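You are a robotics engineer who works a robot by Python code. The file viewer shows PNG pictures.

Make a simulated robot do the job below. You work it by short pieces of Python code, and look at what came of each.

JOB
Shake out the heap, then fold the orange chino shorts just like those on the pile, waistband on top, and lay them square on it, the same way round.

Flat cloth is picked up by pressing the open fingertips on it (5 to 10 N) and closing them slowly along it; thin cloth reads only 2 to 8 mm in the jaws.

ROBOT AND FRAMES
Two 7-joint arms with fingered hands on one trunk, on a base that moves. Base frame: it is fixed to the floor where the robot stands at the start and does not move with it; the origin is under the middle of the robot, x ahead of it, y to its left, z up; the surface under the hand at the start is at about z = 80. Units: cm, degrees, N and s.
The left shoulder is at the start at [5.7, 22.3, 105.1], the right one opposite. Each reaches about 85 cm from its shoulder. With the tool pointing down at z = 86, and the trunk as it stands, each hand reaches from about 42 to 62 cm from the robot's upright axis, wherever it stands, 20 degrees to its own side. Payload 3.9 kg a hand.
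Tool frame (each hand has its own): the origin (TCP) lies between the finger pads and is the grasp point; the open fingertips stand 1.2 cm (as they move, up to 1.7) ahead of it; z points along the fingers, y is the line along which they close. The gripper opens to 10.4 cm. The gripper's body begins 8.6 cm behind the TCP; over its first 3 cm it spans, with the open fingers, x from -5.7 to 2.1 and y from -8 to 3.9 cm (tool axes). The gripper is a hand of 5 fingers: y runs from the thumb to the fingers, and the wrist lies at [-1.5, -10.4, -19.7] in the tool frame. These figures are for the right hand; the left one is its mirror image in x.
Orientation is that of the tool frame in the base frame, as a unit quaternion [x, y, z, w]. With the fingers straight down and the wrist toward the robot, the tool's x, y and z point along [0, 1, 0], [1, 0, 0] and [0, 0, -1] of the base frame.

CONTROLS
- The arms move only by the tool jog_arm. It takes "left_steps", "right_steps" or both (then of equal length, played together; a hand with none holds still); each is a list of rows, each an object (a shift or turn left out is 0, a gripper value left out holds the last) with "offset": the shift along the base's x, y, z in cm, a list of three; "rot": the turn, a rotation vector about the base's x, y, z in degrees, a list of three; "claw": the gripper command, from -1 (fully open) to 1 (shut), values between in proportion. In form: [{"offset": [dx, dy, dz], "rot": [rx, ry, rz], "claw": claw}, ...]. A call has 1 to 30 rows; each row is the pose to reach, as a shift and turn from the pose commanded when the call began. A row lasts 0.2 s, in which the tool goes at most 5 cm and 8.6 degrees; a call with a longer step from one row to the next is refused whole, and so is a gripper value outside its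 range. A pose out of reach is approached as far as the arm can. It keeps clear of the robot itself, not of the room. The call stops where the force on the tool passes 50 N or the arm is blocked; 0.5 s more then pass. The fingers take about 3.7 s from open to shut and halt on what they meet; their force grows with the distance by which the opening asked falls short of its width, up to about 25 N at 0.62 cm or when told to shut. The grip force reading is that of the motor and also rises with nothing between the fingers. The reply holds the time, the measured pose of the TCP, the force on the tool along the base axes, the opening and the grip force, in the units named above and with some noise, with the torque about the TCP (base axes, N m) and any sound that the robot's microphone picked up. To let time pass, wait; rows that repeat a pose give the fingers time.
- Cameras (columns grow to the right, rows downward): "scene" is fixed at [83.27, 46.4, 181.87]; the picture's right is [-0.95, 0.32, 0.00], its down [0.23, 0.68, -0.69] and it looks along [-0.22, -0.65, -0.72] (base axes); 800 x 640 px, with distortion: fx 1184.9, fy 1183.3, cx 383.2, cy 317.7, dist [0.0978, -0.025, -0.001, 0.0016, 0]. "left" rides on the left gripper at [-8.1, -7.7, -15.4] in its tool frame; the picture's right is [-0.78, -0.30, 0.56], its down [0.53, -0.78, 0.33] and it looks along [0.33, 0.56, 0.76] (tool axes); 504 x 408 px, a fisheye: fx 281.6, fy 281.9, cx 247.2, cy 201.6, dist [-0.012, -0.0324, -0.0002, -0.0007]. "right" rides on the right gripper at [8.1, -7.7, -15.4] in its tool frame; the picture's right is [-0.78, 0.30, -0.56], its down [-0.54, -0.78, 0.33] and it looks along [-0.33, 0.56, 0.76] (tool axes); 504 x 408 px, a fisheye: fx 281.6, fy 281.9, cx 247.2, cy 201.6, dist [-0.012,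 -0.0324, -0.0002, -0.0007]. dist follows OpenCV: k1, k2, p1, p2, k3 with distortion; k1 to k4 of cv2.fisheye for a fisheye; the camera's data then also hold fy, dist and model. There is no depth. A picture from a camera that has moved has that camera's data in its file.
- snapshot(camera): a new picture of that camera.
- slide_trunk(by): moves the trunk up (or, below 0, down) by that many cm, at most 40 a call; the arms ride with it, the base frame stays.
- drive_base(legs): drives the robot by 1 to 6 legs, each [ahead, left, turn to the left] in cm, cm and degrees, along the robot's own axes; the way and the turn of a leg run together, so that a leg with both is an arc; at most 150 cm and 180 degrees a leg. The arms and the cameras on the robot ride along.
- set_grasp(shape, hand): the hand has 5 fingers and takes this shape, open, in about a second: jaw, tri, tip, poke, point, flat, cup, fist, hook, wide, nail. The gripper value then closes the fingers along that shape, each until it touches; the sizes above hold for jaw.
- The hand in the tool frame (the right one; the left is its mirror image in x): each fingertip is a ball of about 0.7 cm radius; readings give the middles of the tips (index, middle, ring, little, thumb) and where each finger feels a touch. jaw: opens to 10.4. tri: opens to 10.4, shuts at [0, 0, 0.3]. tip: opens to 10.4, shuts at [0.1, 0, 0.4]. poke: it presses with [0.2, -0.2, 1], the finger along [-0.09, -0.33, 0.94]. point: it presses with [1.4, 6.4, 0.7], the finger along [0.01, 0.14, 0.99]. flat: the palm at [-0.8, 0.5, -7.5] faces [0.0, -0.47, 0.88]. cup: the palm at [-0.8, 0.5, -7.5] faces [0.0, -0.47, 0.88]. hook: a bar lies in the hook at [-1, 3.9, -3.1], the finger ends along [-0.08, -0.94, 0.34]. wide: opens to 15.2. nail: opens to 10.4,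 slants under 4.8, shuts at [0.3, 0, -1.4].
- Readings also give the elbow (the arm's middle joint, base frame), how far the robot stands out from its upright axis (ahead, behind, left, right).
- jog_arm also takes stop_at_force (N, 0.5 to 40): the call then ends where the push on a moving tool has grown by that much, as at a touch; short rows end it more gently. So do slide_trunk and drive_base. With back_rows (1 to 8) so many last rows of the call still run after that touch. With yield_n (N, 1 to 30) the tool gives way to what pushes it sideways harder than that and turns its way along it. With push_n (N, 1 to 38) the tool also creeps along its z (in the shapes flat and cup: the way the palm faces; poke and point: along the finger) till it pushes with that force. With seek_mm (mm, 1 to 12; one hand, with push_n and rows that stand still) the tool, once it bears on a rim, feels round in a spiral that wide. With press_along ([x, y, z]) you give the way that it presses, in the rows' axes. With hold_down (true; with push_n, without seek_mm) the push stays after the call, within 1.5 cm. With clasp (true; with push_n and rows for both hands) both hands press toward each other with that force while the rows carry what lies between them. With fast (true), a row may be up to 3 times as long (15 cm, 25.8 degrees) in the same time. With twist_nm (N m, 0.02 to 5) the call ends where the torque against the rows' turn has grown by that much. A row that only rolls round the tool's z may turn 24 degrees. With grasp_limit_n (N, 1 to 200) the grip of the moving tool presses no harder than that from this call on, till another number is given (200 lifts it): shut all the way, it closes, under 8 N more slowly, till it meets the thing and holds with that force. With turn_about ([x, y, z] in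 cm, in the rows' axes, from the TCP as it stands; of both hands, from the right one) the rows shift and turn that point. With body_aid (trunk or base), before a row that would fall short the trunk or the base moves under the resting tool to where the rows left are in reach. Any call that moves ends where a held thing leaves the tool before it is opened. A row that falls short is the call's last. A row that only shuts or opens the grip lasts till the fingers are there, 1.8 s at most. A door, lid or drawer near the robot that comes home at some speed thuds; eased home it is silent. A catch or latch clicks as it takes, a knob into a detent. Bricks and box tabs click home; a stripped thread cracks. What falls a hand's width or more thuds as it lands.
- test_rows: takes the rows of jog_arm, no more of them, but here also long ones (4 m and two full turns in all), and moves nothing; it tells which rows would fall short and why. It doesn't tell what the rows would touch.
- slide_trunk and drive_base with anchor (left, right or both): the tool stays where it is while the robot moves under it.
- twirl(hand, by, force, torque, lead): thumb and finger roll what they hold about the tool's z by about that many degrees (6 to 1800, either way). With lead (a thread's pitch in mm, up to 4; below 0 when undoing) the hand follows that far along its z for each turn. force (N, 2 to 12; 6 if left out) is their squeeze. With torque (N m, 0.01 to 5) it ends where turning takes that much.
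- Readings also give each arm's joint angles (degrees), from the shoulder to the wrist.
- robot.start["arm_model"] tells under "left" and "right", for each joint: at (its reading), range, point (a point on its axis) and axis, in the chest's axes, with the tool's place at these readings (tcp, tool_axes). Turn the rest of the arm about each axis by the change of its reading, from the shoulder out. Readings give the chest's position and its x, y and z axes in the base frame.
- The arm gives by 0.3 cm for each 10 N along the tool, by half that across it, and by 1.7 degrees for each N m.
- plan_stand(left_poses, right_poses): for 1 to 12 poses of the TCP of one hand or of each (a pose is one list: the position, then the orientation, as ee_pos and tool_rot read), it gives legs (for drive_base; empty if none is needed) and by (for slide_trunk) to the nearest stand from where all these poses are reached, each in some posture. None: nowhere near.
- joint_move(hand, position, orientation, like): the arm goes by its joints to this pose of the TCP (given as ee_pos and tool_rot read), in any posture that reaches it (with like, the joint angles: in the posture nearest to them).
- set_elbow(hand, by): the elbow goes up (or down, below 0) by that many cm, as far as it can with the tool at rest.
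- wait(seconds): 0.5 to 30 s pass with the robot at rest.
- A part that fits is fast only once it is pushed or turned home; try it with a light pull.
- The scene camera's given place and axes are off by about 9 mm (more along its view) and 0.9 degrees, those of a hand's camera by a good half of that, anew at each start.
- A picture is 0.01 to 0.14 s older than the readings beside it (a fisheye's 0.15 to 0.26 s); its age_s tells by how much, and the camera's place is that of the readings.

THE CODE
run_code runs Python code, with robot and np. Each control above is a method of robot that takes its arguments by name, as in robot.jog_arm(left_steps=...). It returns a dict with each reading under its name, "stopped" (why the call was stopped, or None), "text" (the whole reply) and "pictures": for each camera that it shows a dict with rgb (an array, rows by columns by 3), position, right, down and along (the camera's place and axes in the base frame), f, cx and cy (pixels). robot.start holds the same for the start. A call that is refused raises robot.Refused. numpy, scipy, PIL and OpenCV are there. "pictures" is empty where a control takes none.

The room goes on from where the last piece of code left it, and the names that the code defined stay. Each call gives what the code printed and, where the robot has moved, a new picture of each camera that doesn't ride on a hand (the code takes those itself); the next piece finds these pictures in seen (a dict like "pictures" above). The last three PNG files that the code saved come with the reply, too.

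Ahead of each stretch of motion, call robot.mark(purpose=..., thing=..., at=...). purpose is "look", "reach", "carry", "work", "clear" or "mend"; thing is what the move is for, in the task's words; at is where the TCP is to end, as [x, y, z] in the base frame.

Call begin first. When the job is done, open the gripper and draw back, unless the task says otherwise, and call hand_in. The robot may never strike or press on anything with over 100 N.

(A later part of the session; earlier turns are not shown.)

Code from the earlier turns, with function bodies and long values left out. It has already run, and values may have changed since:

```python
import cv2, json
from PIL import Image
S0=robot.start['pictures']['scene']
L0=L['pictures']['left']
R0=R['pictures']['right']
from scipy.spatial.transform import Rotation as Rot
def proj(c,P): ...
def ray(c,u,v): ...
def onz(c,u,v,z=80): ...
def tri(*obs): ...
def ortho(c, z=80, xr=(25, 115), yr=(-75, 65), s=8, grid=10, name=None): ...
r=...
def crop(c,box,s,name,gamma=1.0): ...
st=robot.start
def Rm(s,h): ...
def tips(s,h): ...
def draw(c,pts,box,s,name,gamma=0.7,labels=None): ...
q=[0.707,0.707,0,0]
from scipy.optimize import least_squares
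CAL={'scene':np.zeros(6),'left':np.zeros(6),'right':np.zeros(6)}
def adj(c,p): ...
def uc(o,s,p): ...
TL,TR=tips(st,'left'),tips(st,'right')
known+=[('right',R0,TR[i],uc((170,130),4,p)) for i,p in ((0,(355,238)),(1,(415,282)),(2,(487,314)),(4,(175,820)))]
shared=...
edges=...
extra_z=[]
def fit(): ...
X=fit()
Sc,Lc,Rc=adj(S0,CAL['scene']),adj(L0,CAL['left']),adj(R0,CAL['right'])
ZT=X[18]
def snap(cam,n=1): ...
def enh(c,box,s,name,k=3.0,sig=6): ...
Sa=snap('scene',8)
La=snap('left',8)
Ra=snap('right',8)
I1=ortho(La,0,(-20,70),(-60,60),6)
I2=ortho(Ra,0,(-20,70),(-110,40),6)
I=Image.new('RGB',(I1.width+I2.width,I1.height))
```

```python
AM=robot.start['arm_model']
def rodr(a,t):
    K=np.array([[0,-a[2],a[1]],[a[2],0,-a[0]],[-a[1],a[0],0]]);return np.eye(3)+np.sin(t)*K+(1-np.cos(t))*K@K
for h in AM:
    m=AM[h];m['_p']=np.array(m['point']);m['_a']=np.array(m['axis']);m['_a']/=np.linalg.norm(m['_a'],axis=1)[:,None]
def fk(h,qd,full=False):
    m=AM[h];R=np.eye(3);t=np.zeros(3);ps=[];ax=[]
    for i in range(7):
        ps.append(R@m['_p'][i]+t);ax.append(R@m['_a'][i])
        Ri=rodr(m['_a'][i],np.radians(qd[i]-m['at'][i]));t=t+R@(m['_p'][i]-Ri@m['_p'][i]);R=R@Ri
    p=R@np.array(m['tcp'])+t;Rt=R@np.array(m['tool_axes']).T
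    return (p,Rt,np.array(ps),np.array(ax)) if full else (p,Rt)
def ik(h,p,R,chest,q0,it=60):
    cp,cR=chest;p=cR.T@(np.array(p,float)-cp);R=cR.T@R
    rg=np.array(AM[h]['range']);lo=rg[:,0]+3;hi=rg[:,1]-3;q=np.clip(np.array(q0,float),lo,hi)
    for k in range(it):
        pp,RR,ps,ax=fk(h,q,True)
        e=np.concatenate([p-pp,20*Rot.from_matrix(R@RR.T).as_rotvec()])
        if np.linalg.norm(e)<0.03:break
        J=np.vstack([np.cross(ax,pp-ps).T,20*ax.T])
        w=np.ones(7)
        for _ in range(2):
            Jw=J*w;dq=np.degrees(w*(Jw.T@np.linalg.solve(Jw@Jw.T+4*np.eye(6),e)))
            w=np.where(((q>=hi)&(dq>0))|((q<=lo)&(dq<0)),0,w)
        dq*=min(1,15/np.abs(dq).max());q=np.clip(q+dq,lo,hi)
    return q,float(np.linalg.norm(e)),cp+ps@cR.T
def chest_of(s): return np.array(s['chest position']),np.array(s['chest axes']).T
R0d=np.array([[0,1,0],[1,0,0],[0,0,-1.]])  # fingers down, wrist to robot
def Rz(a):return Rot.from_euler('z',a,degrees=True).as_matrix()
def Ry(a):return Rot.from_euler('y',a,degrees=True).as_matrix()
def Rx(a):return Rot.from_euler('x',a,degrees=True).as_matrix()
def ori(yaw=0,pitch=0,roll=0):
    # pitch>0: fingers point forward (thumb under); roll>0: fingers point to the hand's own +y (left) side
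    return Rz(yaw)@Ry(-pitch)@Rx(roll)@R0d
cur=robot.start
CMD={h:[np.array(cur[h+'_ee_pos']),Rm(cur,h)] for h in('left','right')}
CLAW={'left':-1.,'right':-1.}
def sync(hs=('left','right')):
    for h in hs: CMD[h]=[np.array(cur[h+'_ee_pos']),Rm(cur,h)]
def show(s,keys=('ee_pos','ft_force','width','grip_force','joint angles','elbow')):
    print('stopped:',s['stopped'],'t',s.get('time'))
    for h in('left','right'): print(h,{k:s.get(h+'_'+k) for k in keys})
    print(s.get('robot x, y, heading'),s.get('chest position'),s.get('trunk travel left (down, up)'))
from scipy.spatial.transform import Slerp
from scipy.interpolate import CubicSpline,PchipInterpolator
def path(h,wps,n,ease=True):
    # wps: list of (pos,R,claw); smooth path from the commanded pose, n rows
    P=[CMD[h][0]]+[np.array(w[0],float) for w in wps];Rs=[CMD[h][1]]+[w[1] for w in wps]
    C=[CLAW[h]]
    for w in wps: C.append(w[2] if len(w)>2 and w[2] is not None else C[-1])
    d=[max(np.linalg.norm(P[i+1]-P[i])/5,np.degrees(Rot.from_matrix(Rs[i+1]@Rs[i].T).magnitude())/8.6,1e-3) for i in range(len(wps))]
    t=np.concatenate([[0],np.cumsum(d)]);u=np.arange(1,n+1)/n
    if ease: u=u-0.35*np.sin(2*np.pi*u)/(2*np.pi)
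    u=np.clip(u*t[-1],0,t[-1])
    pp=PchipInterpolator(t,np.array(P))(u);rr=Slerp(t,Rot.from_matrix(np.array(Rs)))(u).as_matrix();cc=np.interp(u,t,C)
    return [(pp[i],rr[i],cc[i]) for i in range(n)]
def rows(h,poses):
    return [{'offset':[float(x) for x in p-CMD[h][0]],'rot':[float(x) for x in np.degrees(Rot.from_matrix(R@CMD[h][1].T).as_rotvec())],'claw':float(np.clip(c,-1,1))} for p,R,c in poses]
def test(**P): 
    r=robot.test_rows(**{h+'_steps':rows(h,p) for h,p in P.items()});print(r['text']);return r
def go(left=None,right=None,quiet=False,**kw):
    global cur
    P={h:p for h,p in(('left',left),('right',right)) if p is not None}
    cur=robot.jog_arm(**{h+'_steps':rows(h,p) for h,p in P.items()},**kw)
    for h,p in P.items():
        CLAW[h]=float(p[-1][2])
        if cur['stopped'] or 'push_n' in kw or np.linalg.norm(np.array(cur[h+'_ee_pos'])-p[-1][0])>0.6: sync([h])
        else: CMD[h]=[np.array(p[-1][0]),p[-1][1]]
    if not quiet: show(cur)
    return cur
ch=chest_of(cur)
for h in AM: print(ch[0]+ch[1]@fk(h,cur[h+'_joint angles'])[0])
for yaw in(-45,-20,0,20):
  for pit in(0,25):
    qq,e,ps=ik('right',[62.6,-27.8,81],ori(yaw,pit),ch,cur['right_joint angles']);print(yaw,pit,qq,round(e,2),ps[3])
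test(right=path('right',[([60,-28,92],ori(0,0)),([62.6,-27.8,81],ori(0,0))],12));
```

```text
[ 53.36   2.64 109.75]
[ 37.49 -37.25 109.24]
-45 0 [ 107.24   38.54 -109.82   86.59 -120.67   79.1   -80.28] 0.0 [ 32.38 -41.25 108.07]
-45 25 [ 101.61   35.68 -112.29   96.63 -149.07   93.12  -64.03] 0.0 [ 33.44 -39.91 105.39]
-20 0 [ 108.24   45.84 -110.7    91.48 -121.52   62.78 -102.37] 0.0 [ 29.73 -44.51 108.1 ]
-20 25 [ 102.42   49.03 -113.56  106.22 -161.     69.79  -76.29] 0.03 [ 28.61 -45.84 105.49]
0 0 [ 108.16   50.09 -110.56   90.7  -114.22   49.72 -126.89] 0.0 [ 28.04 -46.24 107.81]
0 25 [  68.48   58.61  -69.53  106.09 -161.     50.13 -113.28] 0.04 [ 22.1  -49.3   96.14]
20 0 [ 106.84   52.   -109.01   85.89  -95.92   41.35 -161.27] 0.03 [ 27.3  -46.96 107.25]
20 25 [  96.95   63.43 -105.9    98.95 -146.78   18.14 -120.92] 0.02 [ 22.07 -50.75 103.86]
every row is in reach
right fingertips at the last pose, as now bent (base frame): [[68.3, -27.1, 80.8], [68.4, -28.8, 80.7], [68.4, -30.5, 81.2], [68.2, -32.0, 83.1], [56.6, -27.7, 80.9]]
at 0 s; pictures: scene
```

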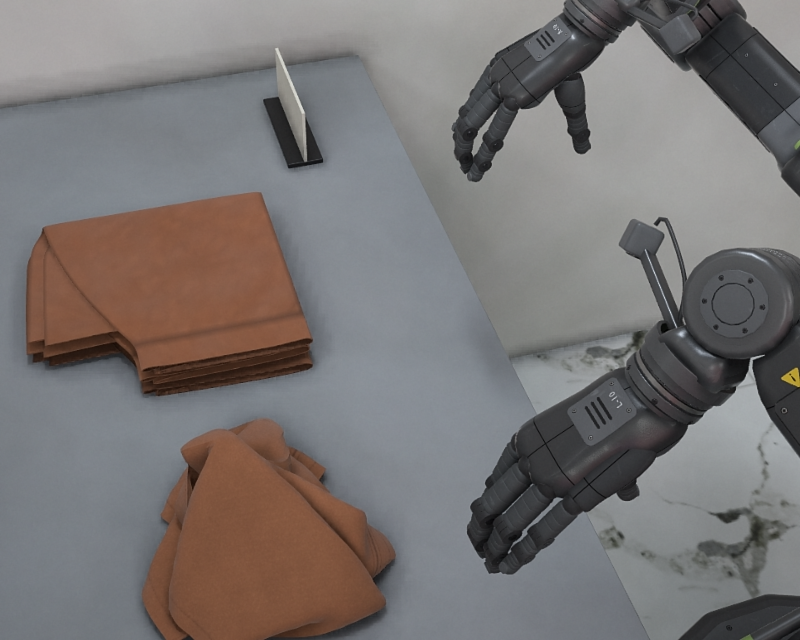

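```python
seeds={'right':[cur['right_joint angles'],[108,50,-110,90,-114,50,-127],[60,30,-40,80,-60,30,-100],[40,20,0,90,0,0,0]],'left':[cur['left_joint angles'],[108,50,-110,90,114,-50,127],[60,30,-40,80,60,-30,100],[40,20,0,90,0,0,0]]}
def reach(h,p,R,ch,ns=2):
    for s in seeds[h][1:1+ns]:
        qq,e,ps=ik(h,p,R,ch,s,40)
        if e<0.2: return qq
    return None
for (yaw,pit,z) in((0,0,81),(0,35,82),(30,35,82),(0,60,130)):
    print('right yaw',yaw,'pitch',pit,'z',z,' cols y=40..-60')
    for x in range(95,20,-10):
        print(x,' '.join('%4s'%(('%d'%r[3]) if (r:=reach('right',[x,y,z],ori(yaw,pit),ch)) is not None else '.') for y in range(40,-61,-10)))
for x in(75,80,85,90):
    test(right=path('right',[([60,-28,92],ori(0,0)),([x,-22,81],ori(0,0))],16));
```

```text
right yaw 0 pitch 0 z 81  cols y=40..-60
95    .    .    .    .    .    .    .    .    .    .    .
85    .    .    .    .    .    .    .    .    .    .    .
75    .    .    .    .   23   43   49   45    .    .    .
65    .    .    .   54   72   82   85   83   74    .    .
55    .    .   60   83   98  107  110  108  100   86    .
45    .    .   82  102  118  128  132  129  120  105    .
35    .    .   96  117  134    .    .    .  136  120    .
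25    .    .    .  125    .    .    .    .    .  129  107
right yaw 0 pitch 35 z 82  cols y=40..-60
95    .    .    .    .    .    .    .    .    .    .    .
85    .    .    .    .    .   31   37   33    .    .    .
75    .    .    .   45   65    .    .    .   67   49    .
65    .    .    .   77   92    .    .    .   94   80   57
55    .    .   76   97  112    .    .    .  114  100   80
45    .    .    .  111  128    .    .  140    .  114   94
35    .    .    .    .    .    .    .    .  140  123  103
25    .    .    .    .    .    .    .    .    .  126  105
right yaw 30 pitch 35 z 82  cols y=40..-60
95    .    .    .    .    .    .    .    .    .    .    .
85    .    .    .    .    .    .    .    .    .    .    .
75    .    .   21   52   64   68   65   55   32    .    .
65    .    .    .    .   93   97   94   86   72   47    .
55    .    .    .    .    .  119  116  108   94   74   41
45    .    .  107    .    .  138  135  125  110   91   64
35    .    .    .    .    .    .    .  138  121  101   75
code8:26: RuntimeWarning: divide by zero encountered in scalar divide
  dq*=min(1,15/np.abs(dq).max());q=np.clip(q+dq,lo,hi)
25    .    .    .    .    .    .    .    .  126  106   80
right yaw 0 pitch 60 z 130  cols y=40..-60
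95    .    .    .    .    .    .    .    .    .    .    .
85    .    .    .    .    .    .   23    .    .    .    .
75    .    .    .   31   56   67   71   68   58    .    .
65    .    .    .   67   83   93   96   93   85   71    .
55    .    .   65   87  102  111  115  112  104   90    .
45    .    .   79  100  115  125  129  126  117  102    .
35    .    .   86  107  122  133  137  134  124  109    .
25    .    .    .    .    .    .  139  135  126    .    .
every row is in reach
right fingertips at the last pose, as now bent (base frame): [[80.7, -21.3, 80.8], [80.8, -23.0, 80.7], [80.8, -24.7, 81.2], [80.6, -26.2, 83.1], [69.0, -21.9, 80.9]]
right hand would fall short: row 16 (row 16: joint 7 at its end (1 is at the shoulder); short by 0.8 cm and 0.0 degrees; the last pose is in reach with the trunk moved by -15.0 cm; with body_aid the robot looks for a place from which the rows are in reach)
right fingertips at the last pose, as now bent (base frame): [[85.7, -21.3, 80.8], [85.8, -23.0, 80.7], [85.8, -24.7, 81.2], [85.6, -26.2, 83.1], [74.0, -21.9, 80.9]]
right hand would fall short: row 14, 15, 16 (row 14: joint 7 at its end (1 is at the shoulder); short by 1.1 cm and 0.0 degrees; the last pose is in reach with the trunk moved by -15.0 cm; with body_aid the robot looks for a place from which the rows are in reach)
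right fingertips at the last pose, as now bent (base frame): [[90.7, -21.3, 80.8], [90.8, -23.0, 80.7], [90.8, -24.7, 81.2], [90.6, -26.2, 83.1], [79.0, -21.9, 80.9]]
right hand would fall short: row 13, 14, 15, 16 (row 13: joint 7 at its end (1 is at the shoulder); short by 2.5 cm and 0.0 degrees; no clear posture reaches the last pose from here; it does with the base 10.0 cm ahead and 0.0 to the left and the trunk moved by -15.0; with body_aid the robot looks for a place from which the rows are in reach)
right fingertips at the last pose, as now bent (base frame): [[95.7, -21.3, 80.8], [95.8, -23.0, 80.7], [95.8, -24.7, 81.2], [95.6, -26.2, 83.1], [84.0, -21.9, 80.9]]
at 0 s; pictures: scene
```

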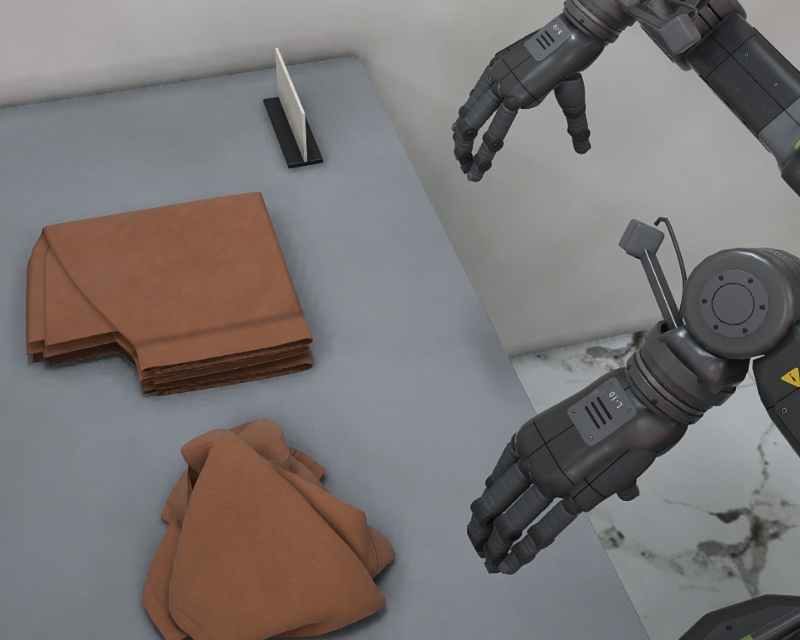

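```python
def cl(w): return 1-w/5.2
robot.mark(purpose='reach',thing='corner of the orange chino shorts',at=[62.8,-27.8,81])
go(right=path('right',[([55,-30,97],ori(0,0),cl(6.5)),([61,-28,88],ori(0,0),cl(4.6))],12))
print(cur['text'])
R1=snap('right',6);L1=snap('left',4);S1=snap('scene')
print(proj(R1,[62.6,-27.6,80.9]))
Image.fromarray(R1['rgb']).resize((1008,816),Image.LANCZOS).save('r.png')
u,v=proj(R1,[63.6,-26,80.9])[0].astype(int)
enh(R1,(u-110,v-90,u+70,v+60),7,'a.png',3,3)
draw(S1,tips(cur,'right'),(200,330,460,560),5,'b.png')
```

```text
stopped: None t 3.6
left {'ee_pos': [53.53, 2.45, 109.59], 'ft_force': [0.1, 0.0, -0.1], 'width': 10.37, 'grip_force': 0.1, 'joint angles': [122.9, 18.7, -76.6, 88.5, 76.8, -98.5, 67.3], 'elbow': [34.6, 31.0, 118.3]}
right {'ee_pos': [60.94, -27.87, 88.14], 'ft_force': [0.2, 0.3, -0.2], 'width': 4.67, 'grip_force': 0.1, 'joint angles': [113.1, 53.7, -103.9, 96.0, -109.7, 59.7, -130.7], 'elbow': [26.2, -47.6, 109.7]}
[-0.46, -0.01, -0.1] [2.02, -0.12, 105.84] [-17.6, 21.6]
time: 3.6
left_ee_pos: [53.53, 2.45, 109.59]
left_tool_rot: [0.707, 0.707, 0.0, -0.001]
left_ft_force: [0.1, 0.0, -0.1]
left_torque: [0.0, 0.01, -0.03]
left_width: 10.37
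left_grip_force: 0.1
left_shape: jaw
left_fingertips: [[-0.59, 5.8, 0.36], [1.07, 5.93, 0.43], [2.85, 5.97, 0.04], [4.35, 5.69, -1.88], [0.01, -5.92, 0.18]]
left_joint angles: [122.9, 18.7, -76.6, 88.5, 76.8, -98.5, 67.3]
left_elbow: [34.6, 31.0, 118.3]
right_ee_pos: [60.94, -27.87, 88.14]
right_tool_rot: [0.706, 0.708, 0.0, 0.0]
right_ft_force: [0.2, 0.3, -0.2]
right_torque: [-0.04, 0.0, -0.01]
right_width: 4.67
right_grip_force: 0.1
right_shape: jaw
right_fingertips: [[0.57, 3.05, 0.35], [-1.09, 2.99, 0.36], [-2.67, 3.11, -0.05], [-4.26, 3.28, -1.25], [-0.01, -3.07, 0.31]]
right_joint angles: [113.1, 53.7, -103.9, 96.0, -109.7, 59.7, -130.7]
right_elbow: [26.2, -47.6, 109.7]
right joints allow a turn about the tool's z of: [140.0, -20.0]
trunk travel left (down, up): [-17.6, 21.6]
robot x, y, heading: [-0.46, -0.01, -0.1]
stands out: [68.0, 42.0, 38.0, 55.0]
chest position: [2.02, -0.12, 105.84]
chest axes: [[0.986, 0.0002, -0.1666], [0.0, 1.0, 0.0012], [0.1666, -0.0011, 0.986]]
[[204.5  251.82]]
at 4 s; pictures: scene, r.png, a.png, b.png
```

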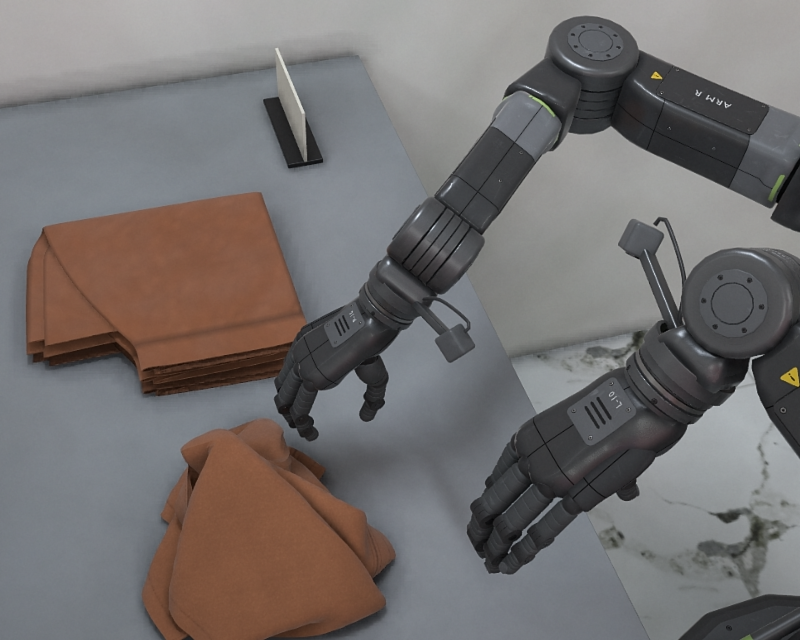

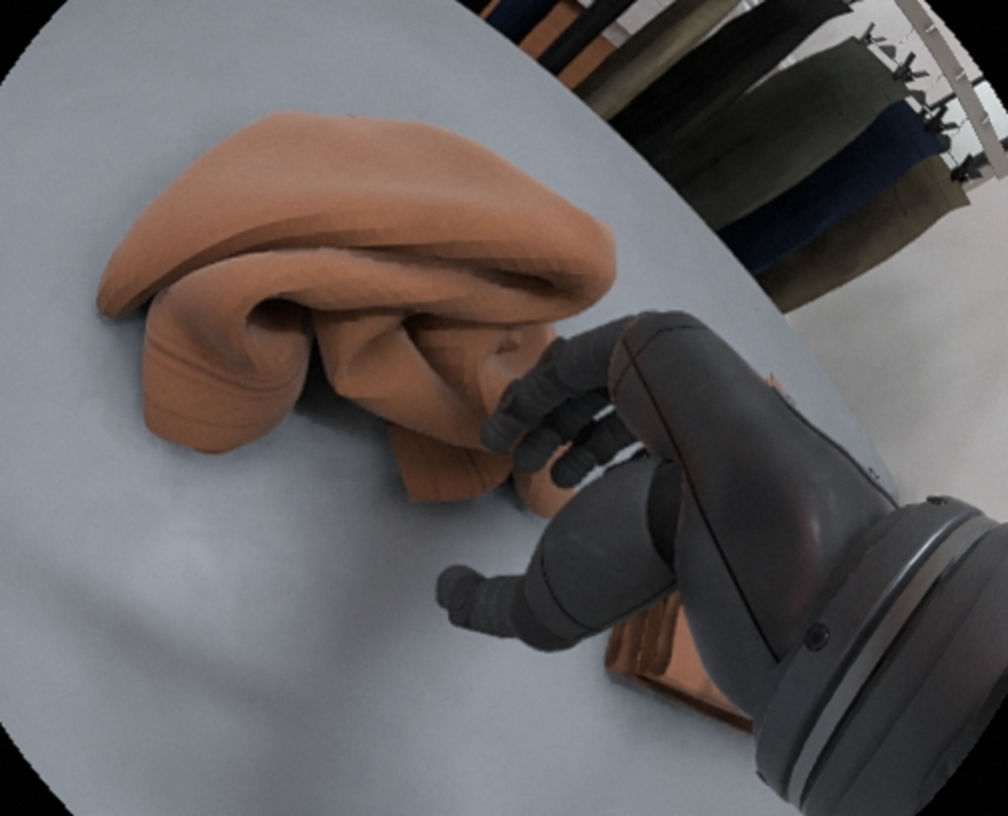

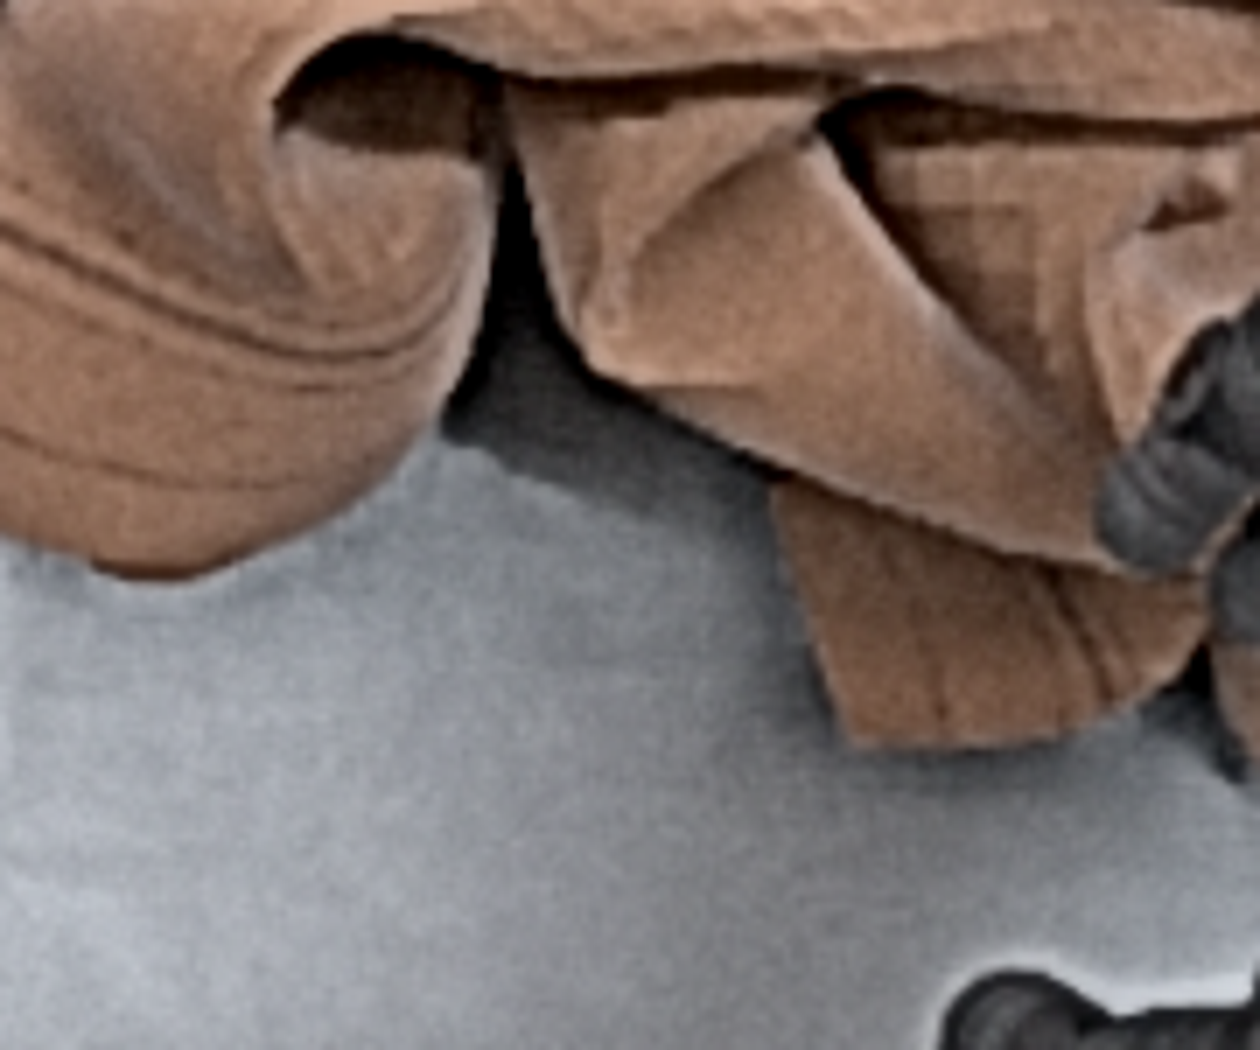

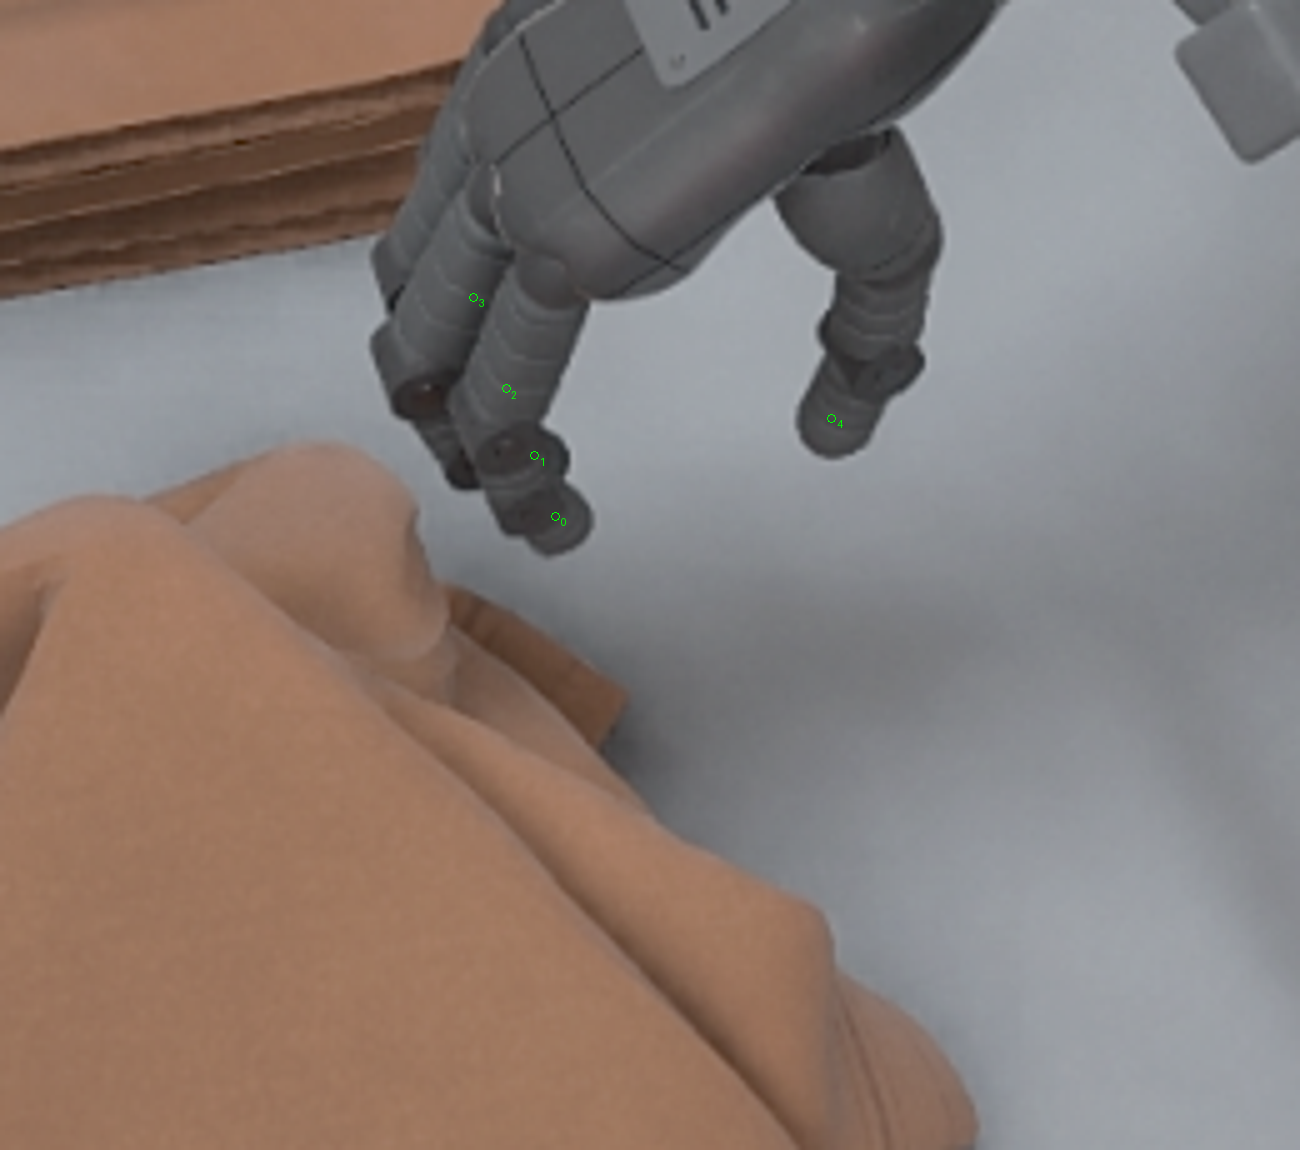

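```python
o=(u-110,v-90)
print(tri((R1,*uc(o,7,(850,745))),(Sc,325.1,468.5),(Lc,456.7,141.7),(Rc,165,141.5)))
print('fold tip',tri((R1,*uc(o,7,(590,370))),(Lc,*uc((325,0),6,(635,878)))))
for p in((775,485),(1200,590),(1130,710),(1050,580),(1110,700),(945,720)): print(p,onz(R1,*uc(o,7,p),80.8),onz(R1,*uc(o,7,p),83))
I1=ortho(R1,80.8,(56,74),(-40,-20),30,2);I2=ortho(L1,80.8,(56,74),(-40,-20),30,2);I3=ortho(Sc,80.8,(56,74),(-40,-20),30,2)
def hcat(Is,name):
    I=Image.new('RGB',(sum(i.width for i in Is),max(i.height for i in Is)));x=0
    for i in Is: I.paste(i,(x,0));x+=i.width
    I.save(name)
hcat([I1,I2,I3],'a.png')
```

```text
(array([ 62.71, -27.6 ,  80.83]), [0.1, 0.16, 0.21, 0.22])
fold tip (array([ 64.23, -21.82,  83.  ]), [0.07, 0.07])
(775, 485) [ 65.56 -25.09  80.8 ] [ 64.38 -24.57  83.  ]
(1200, 590) [ 68.01 -31.81  80.8 ] [ 66.6  -30.66  83.  ]
(1130, 710) [ 65.58 -31.38  80.8 ] [ 64.4  -30.27  83.  ]
(1050, 580) [ 66.7  -29.42  80.8 ] [ 65.42 -28.49  83.  ]
(1110, 700) [ 65.55 -31.01  80.8 ] [ 64.37 -29.94  83.  ]
(945, 720) [ 63.89 -28.73  80.8 ] [ 62.87 -27.87  83.  ]
at 4 s; pictures: a.png
```

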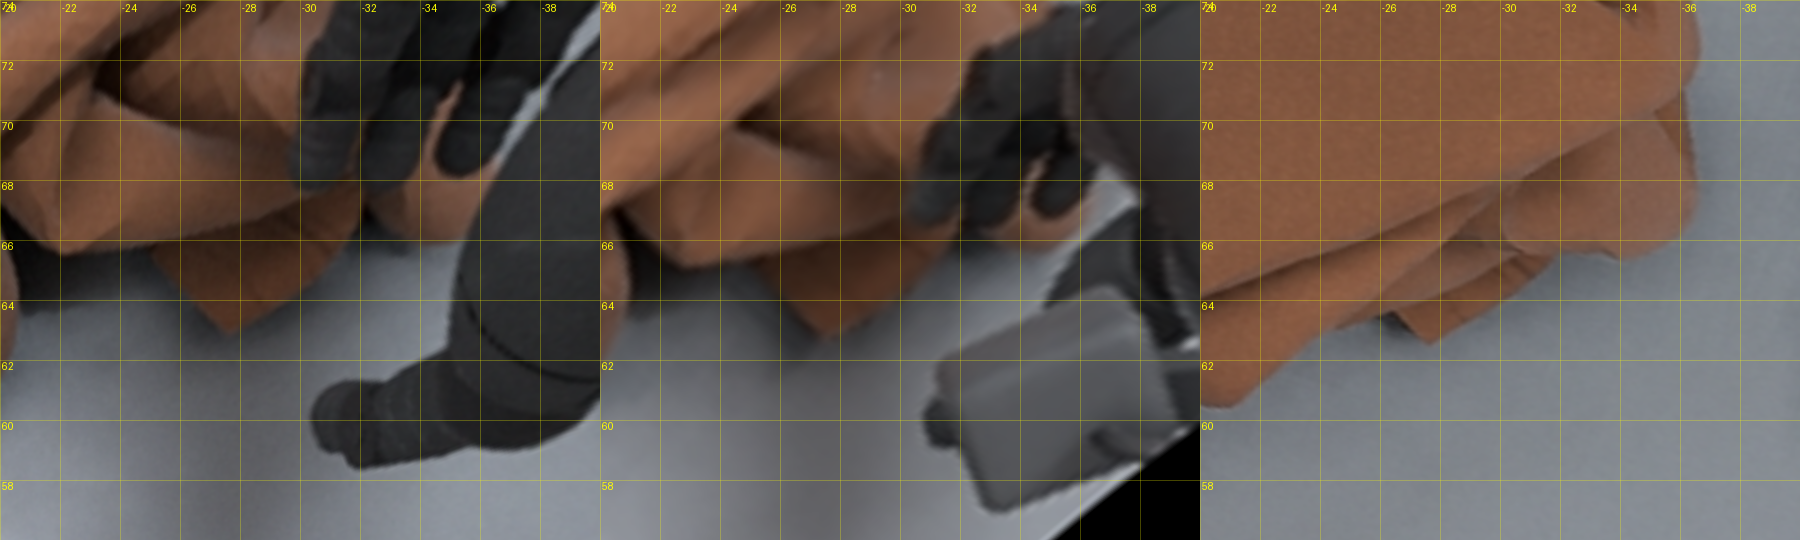

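```python
D=ori(0,0)
go(right=path('right',[([61.2,-27.6,84],D),([61.6,-27.6,82.5],D),([63.4,-27.6,82.1],D),([63.5,-27.6,81.7],D)],8),quiet=True)
print(cur['right_ee_pos'],cur['right_ft_force'])
Ra_=snap('right')
def hold(h,n,c=None):
    c0=CLAW[h];c=c0 if c is None else c
    return [(CMD[h][0],CMD[h][1],c0+(c-c0)*(i+1)/n) for i in range(n)]
def cat(*ps): return [x for p in ps for x in p]
go(right=hold('right',5)+hold('right',8,1.0)+[(CMD['right'][0],CMD['right'][1],1.0)]*2,push_n=6)
print(cur['text'])
R2=snap('right',3);S2=snap('scene')
hcat([crop(Ra_,(150,150,330,330),4,'t.png',0.6),crop(R2,(150,150,330,330),4,'t.png',0.6)],'a.png')
crop(S2,(240,380,400,520),7,'b.png',0.6)
```

```text
[63.38, -27.48, 81.87] [-0.7, 0.3, 1.0]
stopped: None t 11.4
left {'ee_pos': [53.51, 2.48, 109.62], 'ft_force': [0.1, 0.0, -0.1], 'width': 10.37, 'grip_force': 0.0, 'joint angles': [122.9, 18.7, -76.6, 88.4, 76.8, -98.4, 67.2], 'elbow': [34.6, 31.0, 118.3]}
right {'ee_pos': [63.53, -27.48, 81.37], 'ft_force': [1.1, 1.1, 6.0], 'width': 0.72, 'grip_force': 24.9, 'joint angles': [104.8, 49.6, -105.1, 89.3, -115.4, 51.8, -128.6], 'elbow': [28.4, -46.0, 106.8]}
[-0.46, -0.01, -0.1] [1.96, -0.1, 105.84] [-17.6, 21.6]
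time: 11.4
left_ee_pos: [53.51, 2.48, 109.62]
left_tool_rot: [0.707, 0.707, 0.0, -0.001]
left_ft_force: [0.1, 0.0, -0.1]
left_mean force: [0.13, -0.04, -0.14]
left_torque: [0.0, 0.01, -0.03]
left_width: 10.37
left_grip_force: 0.0
left_shape: jaw
left_fingertips: [[-0.59, 5.8, 0.36], [1.07, 5.93, 0.43], [2.85, 5.97, 0.04], [4.35, 5.69, -1.88], [0.01, -5.92, 0.18]]
left_joint angles: [122.9, 18.7, -76.6, 88.4, 76.8, -98.4, 67.2]
left_elbow: [34.6, 31.0, 118.3]
right_ee_pos: [63.53, -27.48, 81.37]
right_tool_rot: [0.706, 0.708, 0.004, 0.002]
right_ft_force: [1.1, 1.1, 6.0]
right_mean force: [0.66, 0.17, 4.7]
right_torque: [-0.03, -0.04, 0.02]
right_width: 0.72
right_grip_force: 24.9
right_shape: jaw
right_fingertips: [[0.65, 1.09, 0.42], [-1.11, 1.18, 0.29], [-2.71, 0.78, 0.13], [-4.2, 0.78, -1.24], [0.18, -0.14, 0.01]]
right_joint angles: [104.8, 49.6, -105.1, 89.3, -115.4, 51.8, -128.6]
right_elbow: [28.4, -46.0, 106.8]
right joints allow a turn about the tool's z of: [120.0, -20.0]
trunk travel left (down, up): [-17.6, 21.6]
robot x, y, heading: [-0.46, -0.01, -0.1]
stands out: [69.0, 42.0, 38.0, 54.0]
chest position: [1.96, -0.1, 105.84]
chest axes: [[0.9861, 0.0002, -0.166], [0.0, 1.0, 0.0009], [0.166, -0.0009, 0.9861]]
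at 12 s; pictures: scene, t.png, a.png, b.png
```

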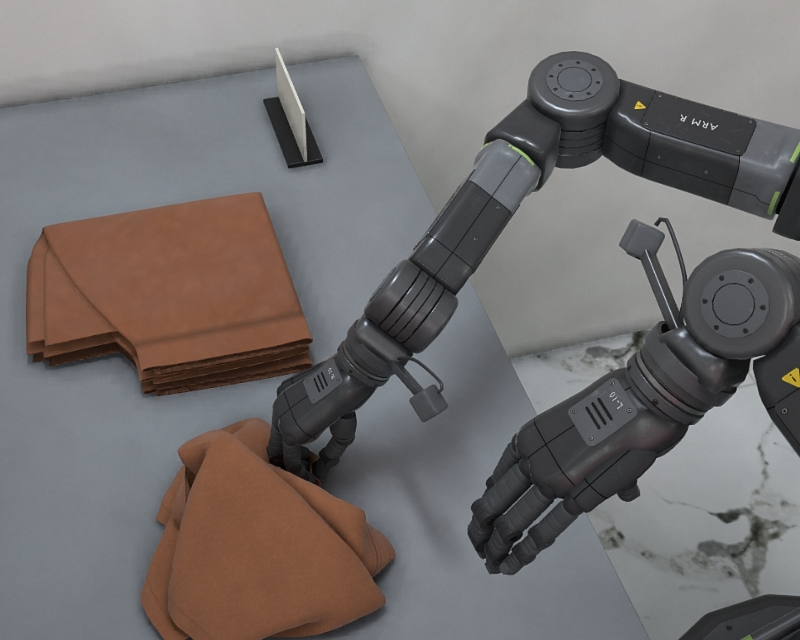

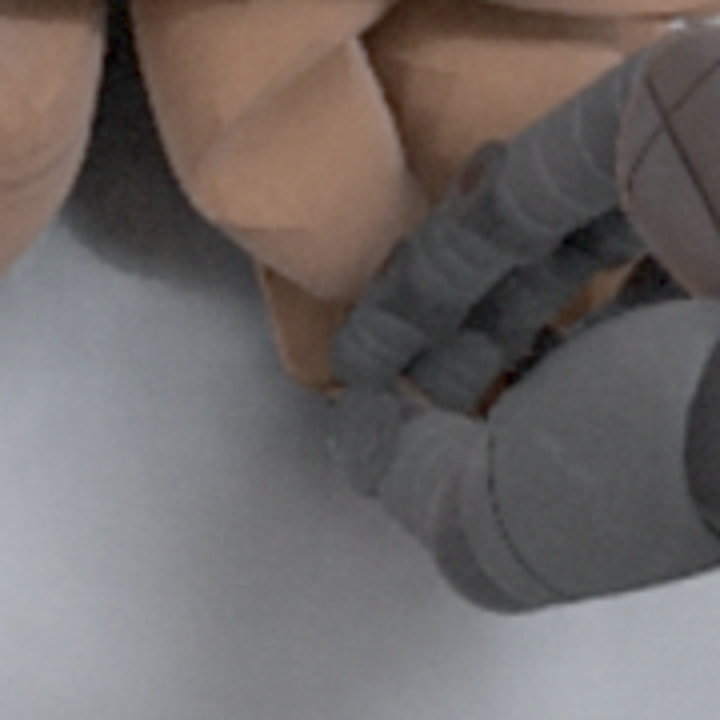

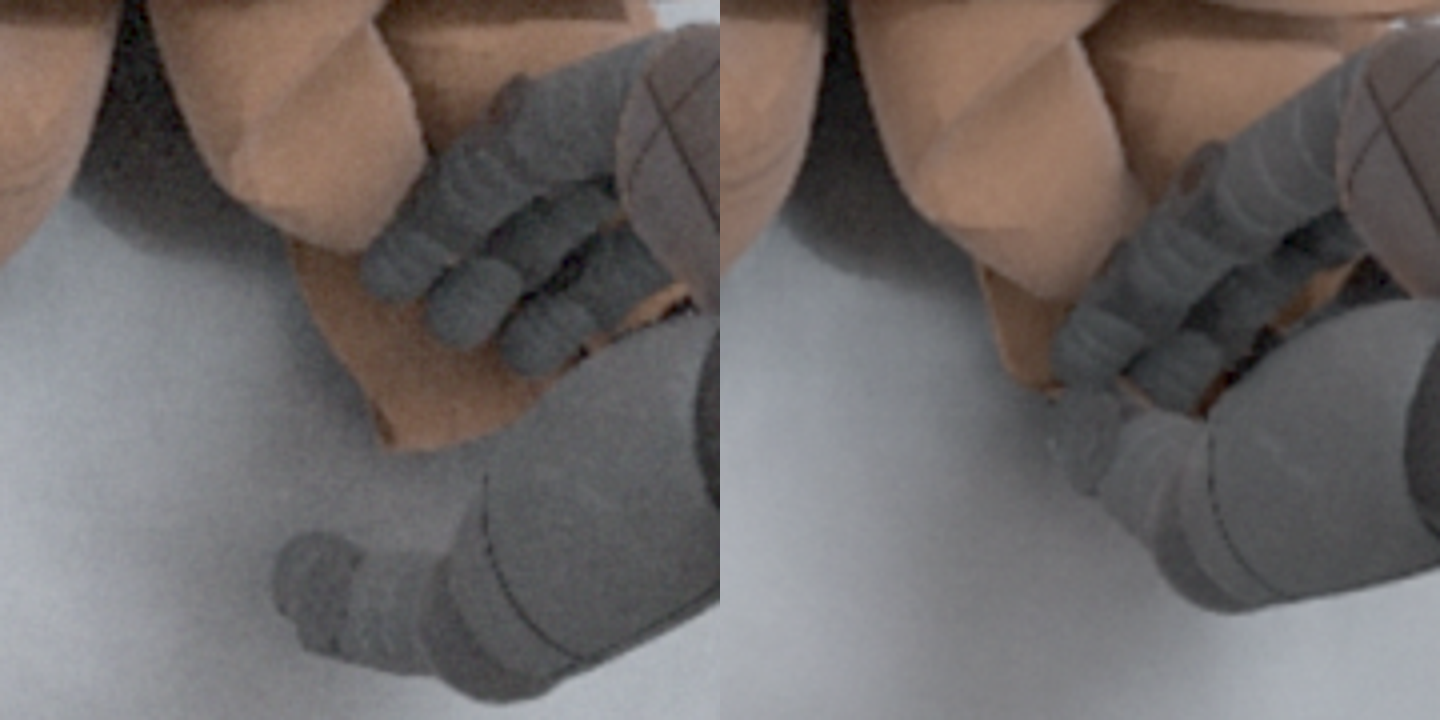

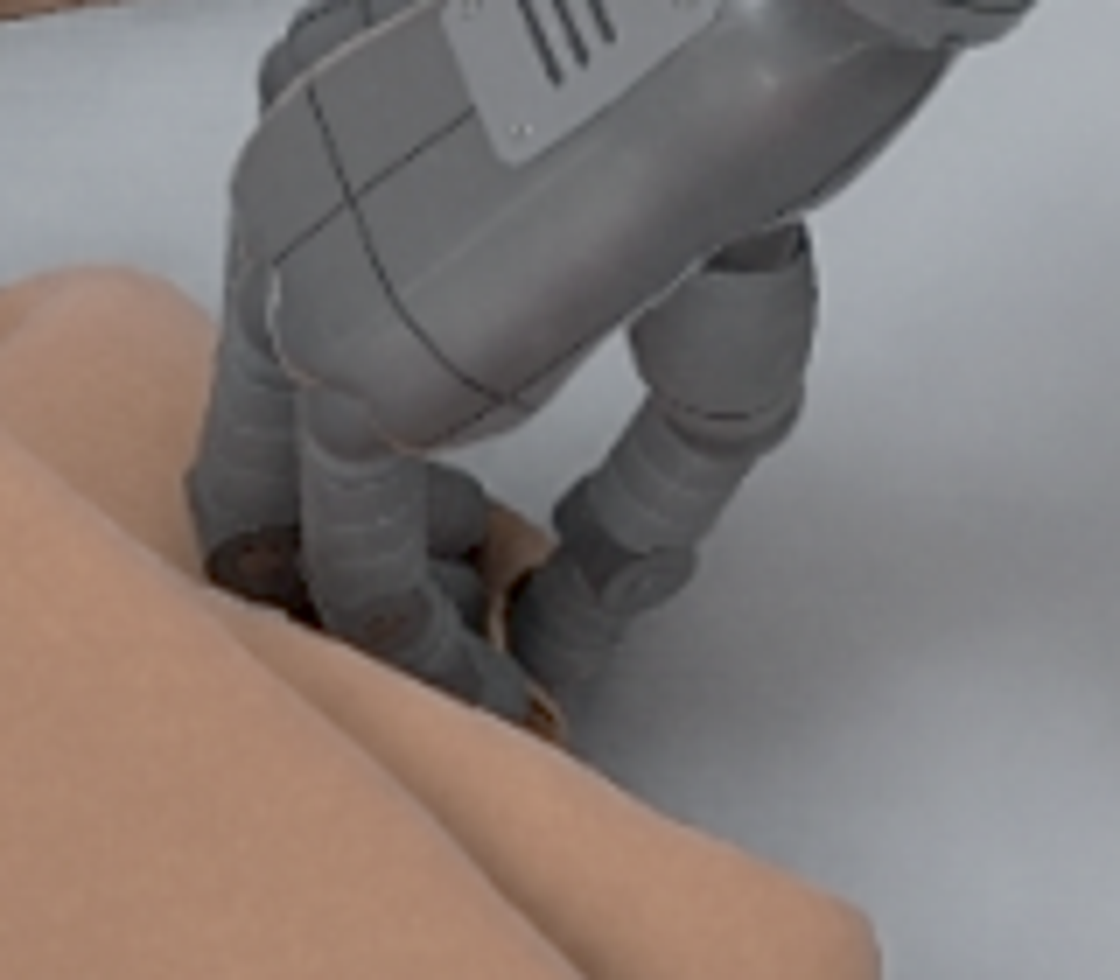

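```python
robot.mark(purpose='work',thing='heap: lift the shorts by a waist corner to shake them out',at=[56,-20,100])
go(right=path('right',[([62,-27.2,83],D),([57,-24,90],D),([56,-20,100],ori(5,10))],14))
R2=snap('right',2);L2=snap('left',2)
def big(c,name,g=0.8): return crop(c,(0,0,c['rgb'].shape[1],c['rgb'].shape[0]),2,name,g)
big(R2,'r.png');big(L2,'l.png')
```

```text
stopped: None t 15.2
left {'ee_pos': [53.54, 2.48, 109.61], 'ft_force': [0.0, 0.0, -0.1], 'width': 10.37, 'grip_force': 0.0, 'joint angles': [122.9, 18.7, -76.6, 88.4, 76.8, -98.5, 67.2], 'elbow': [34.6, 31.0, 118.3]}
right {'ee_pos': [55.84, -19.99, 99.57], 'ft_force': [0.8, 0.3, -0.9], 'width': 0.68, 'grip_force': 25.4, 'joint angles': [122.9, 53.1, -96.2, 112.4, -111.5, 70.2, -120.3], 'elbow': [25.3, -47.3, 113.5]}
[-0.46, -0.01, -0.1] [2.01, -0.11, 105.83] [-17.6, 21.6]
at 18 s; pictures: scene, r.png, l.png
```

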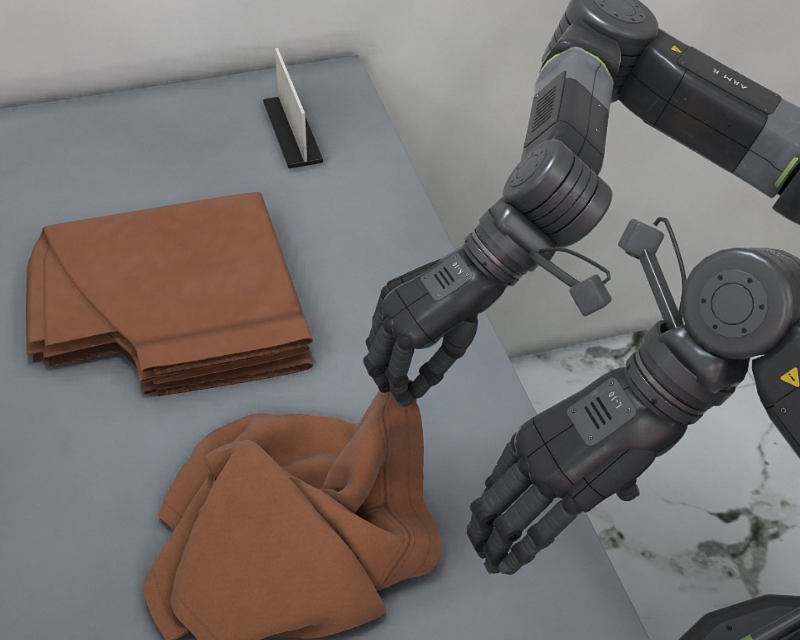

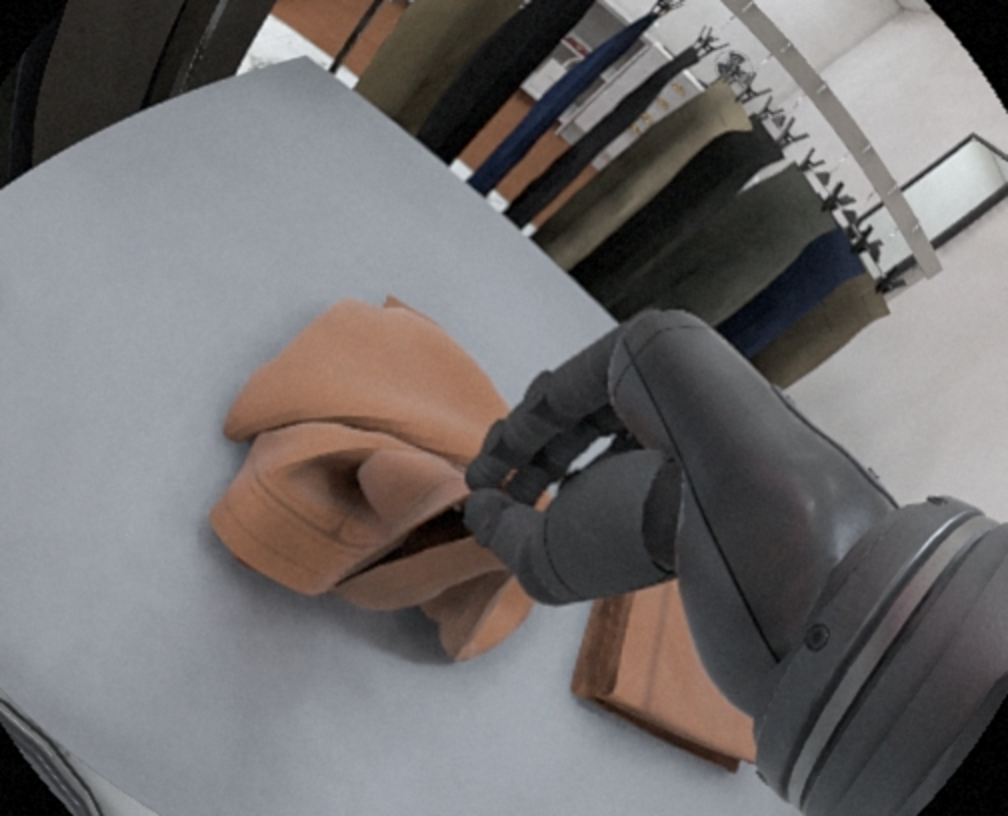

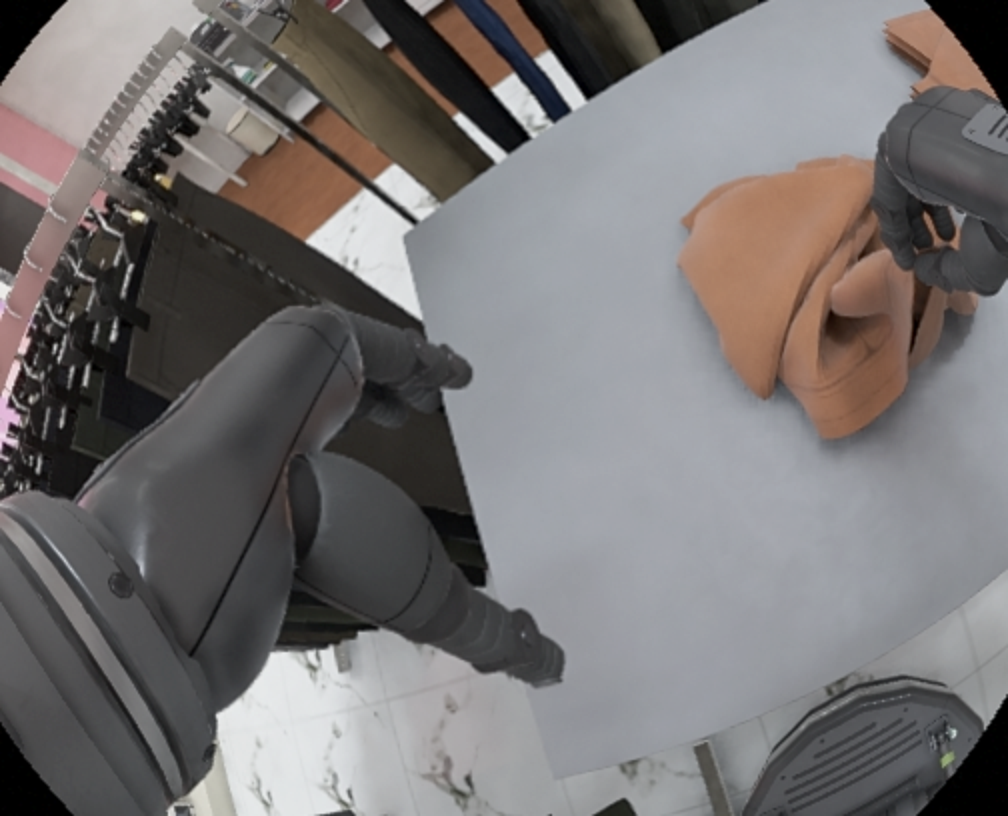

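```python
p=path('right',[([60,-20,120],ori(15,25)),([60,-20,152],ori(25,50))],22)
r=test(right=p)
if 'every row' in r['text']:
    robot.mark(purpose='work',thing='heap: lift the shorts by a waist corner to shake them out',at=[60,-20,152])
    go(right=p)
    R2=snap('right',2);L2=snap('left',2)
    big(R2,'r.png');big(L2,'l.png')
```

```text
right hand would fall short: row 19, 20, 21, 22 (row 19: joint 7 at its end (1 is at the shoulder); short by 1.9 cm and 2.0 degrees; another posture of the arm reaches the last pose; with body_aid the robot looks for a place from which the rows are in reach)
right fingertips at the last pose, as now bent (base frame): [[60.6, -19.1, 152.1], [61.3, -20.7, 152.3], [61.3, -22.3, 152.0], [61.3, -24.0, 152.9], [59.7, -20.0, 151.4]]
at 19 s; pictures: scene
```

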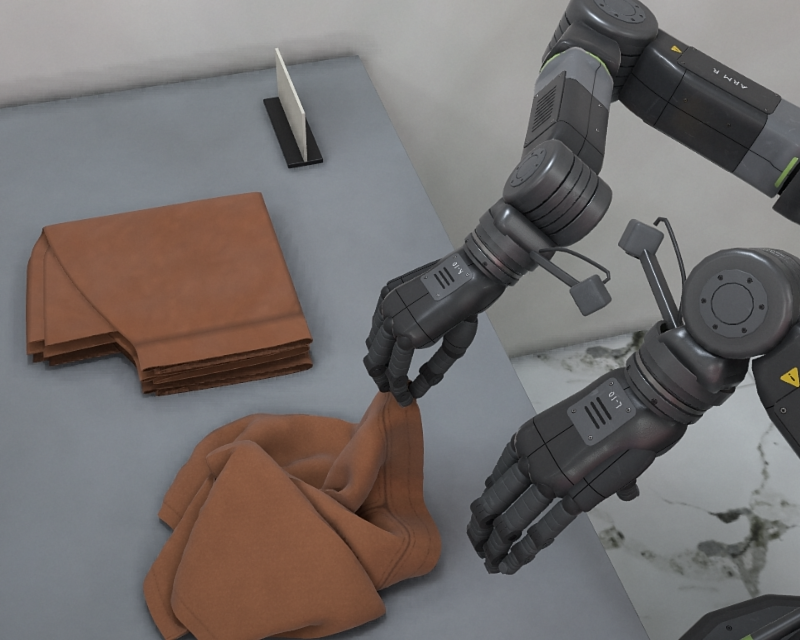

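```python
for o in [(0,30,40),(0,50,30),(0,50,0),(-15,45,30),(0,20,60)]:
    p=path('right',[([60,-20,120],ori(o[0]/2,o[1]/2,o[2]/2)),([60,-20,152],ori(*o))],22)
    r=robot.test_rows(right_steps=rows('right',p));print(o,r['text'].split('\n')[0][:200])
    qq=cur['right_joint angles']
    for pp,RR,c in p: qq,e,ps=ik('right',pp,RR,chest_of(cur),qq)
    print(qq,e,ps[3])
```

```text
(0, 30, 40) right hand would fall short: row 19, 20, 21, 22 (row 19: the arm is stretched; short by 1.0 cm and 1.0 degrees; the last pose is in reach with the trunk moved by 15.0 cm; with body_aid the robot looks
[ 151.54   16.01  -67.95   13.42  -79.     71.96 -164.84] 5.041688932185429 [ 24.01 -25.63 132.35]
(0, 50, 30) every row is in reach
[ 147.79   25.13  -68.98   37.02  -87.58   58.55 -163.58] 0.024505077612088928 [ 25.55 -34.44 128.46]
(0, 50, 0) every row is in reach
[ 154.33   17.76  -80.57   38.89 -109.31   65.86 -157.23] 0.01792521949899035 [ 23.87 -30.33 131.43]
(-15, 45, 30) every row is in reach
[ 152.06   21.55  -75.8    38.77 -101.93   64.09 -145.87] 0.018411647660211503 [ 24.39 -32.45 130.31]
(0, 20, 60) right hand would fall short: row 18, 19, 20, 21, 22 (row 18: the arm is stretched; short by 1.1 cm and 1.0 degrees; the last pose is in reach with the trunk moved by 20.0 cm; with body_aid the robot l
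[ 147.5    19.92  -66.89   14.87  -65.48   72.18 -153.41] 4.939469657927268 [ 25.59 -27.91 130.82]
at 19 s; pictures: scene
```

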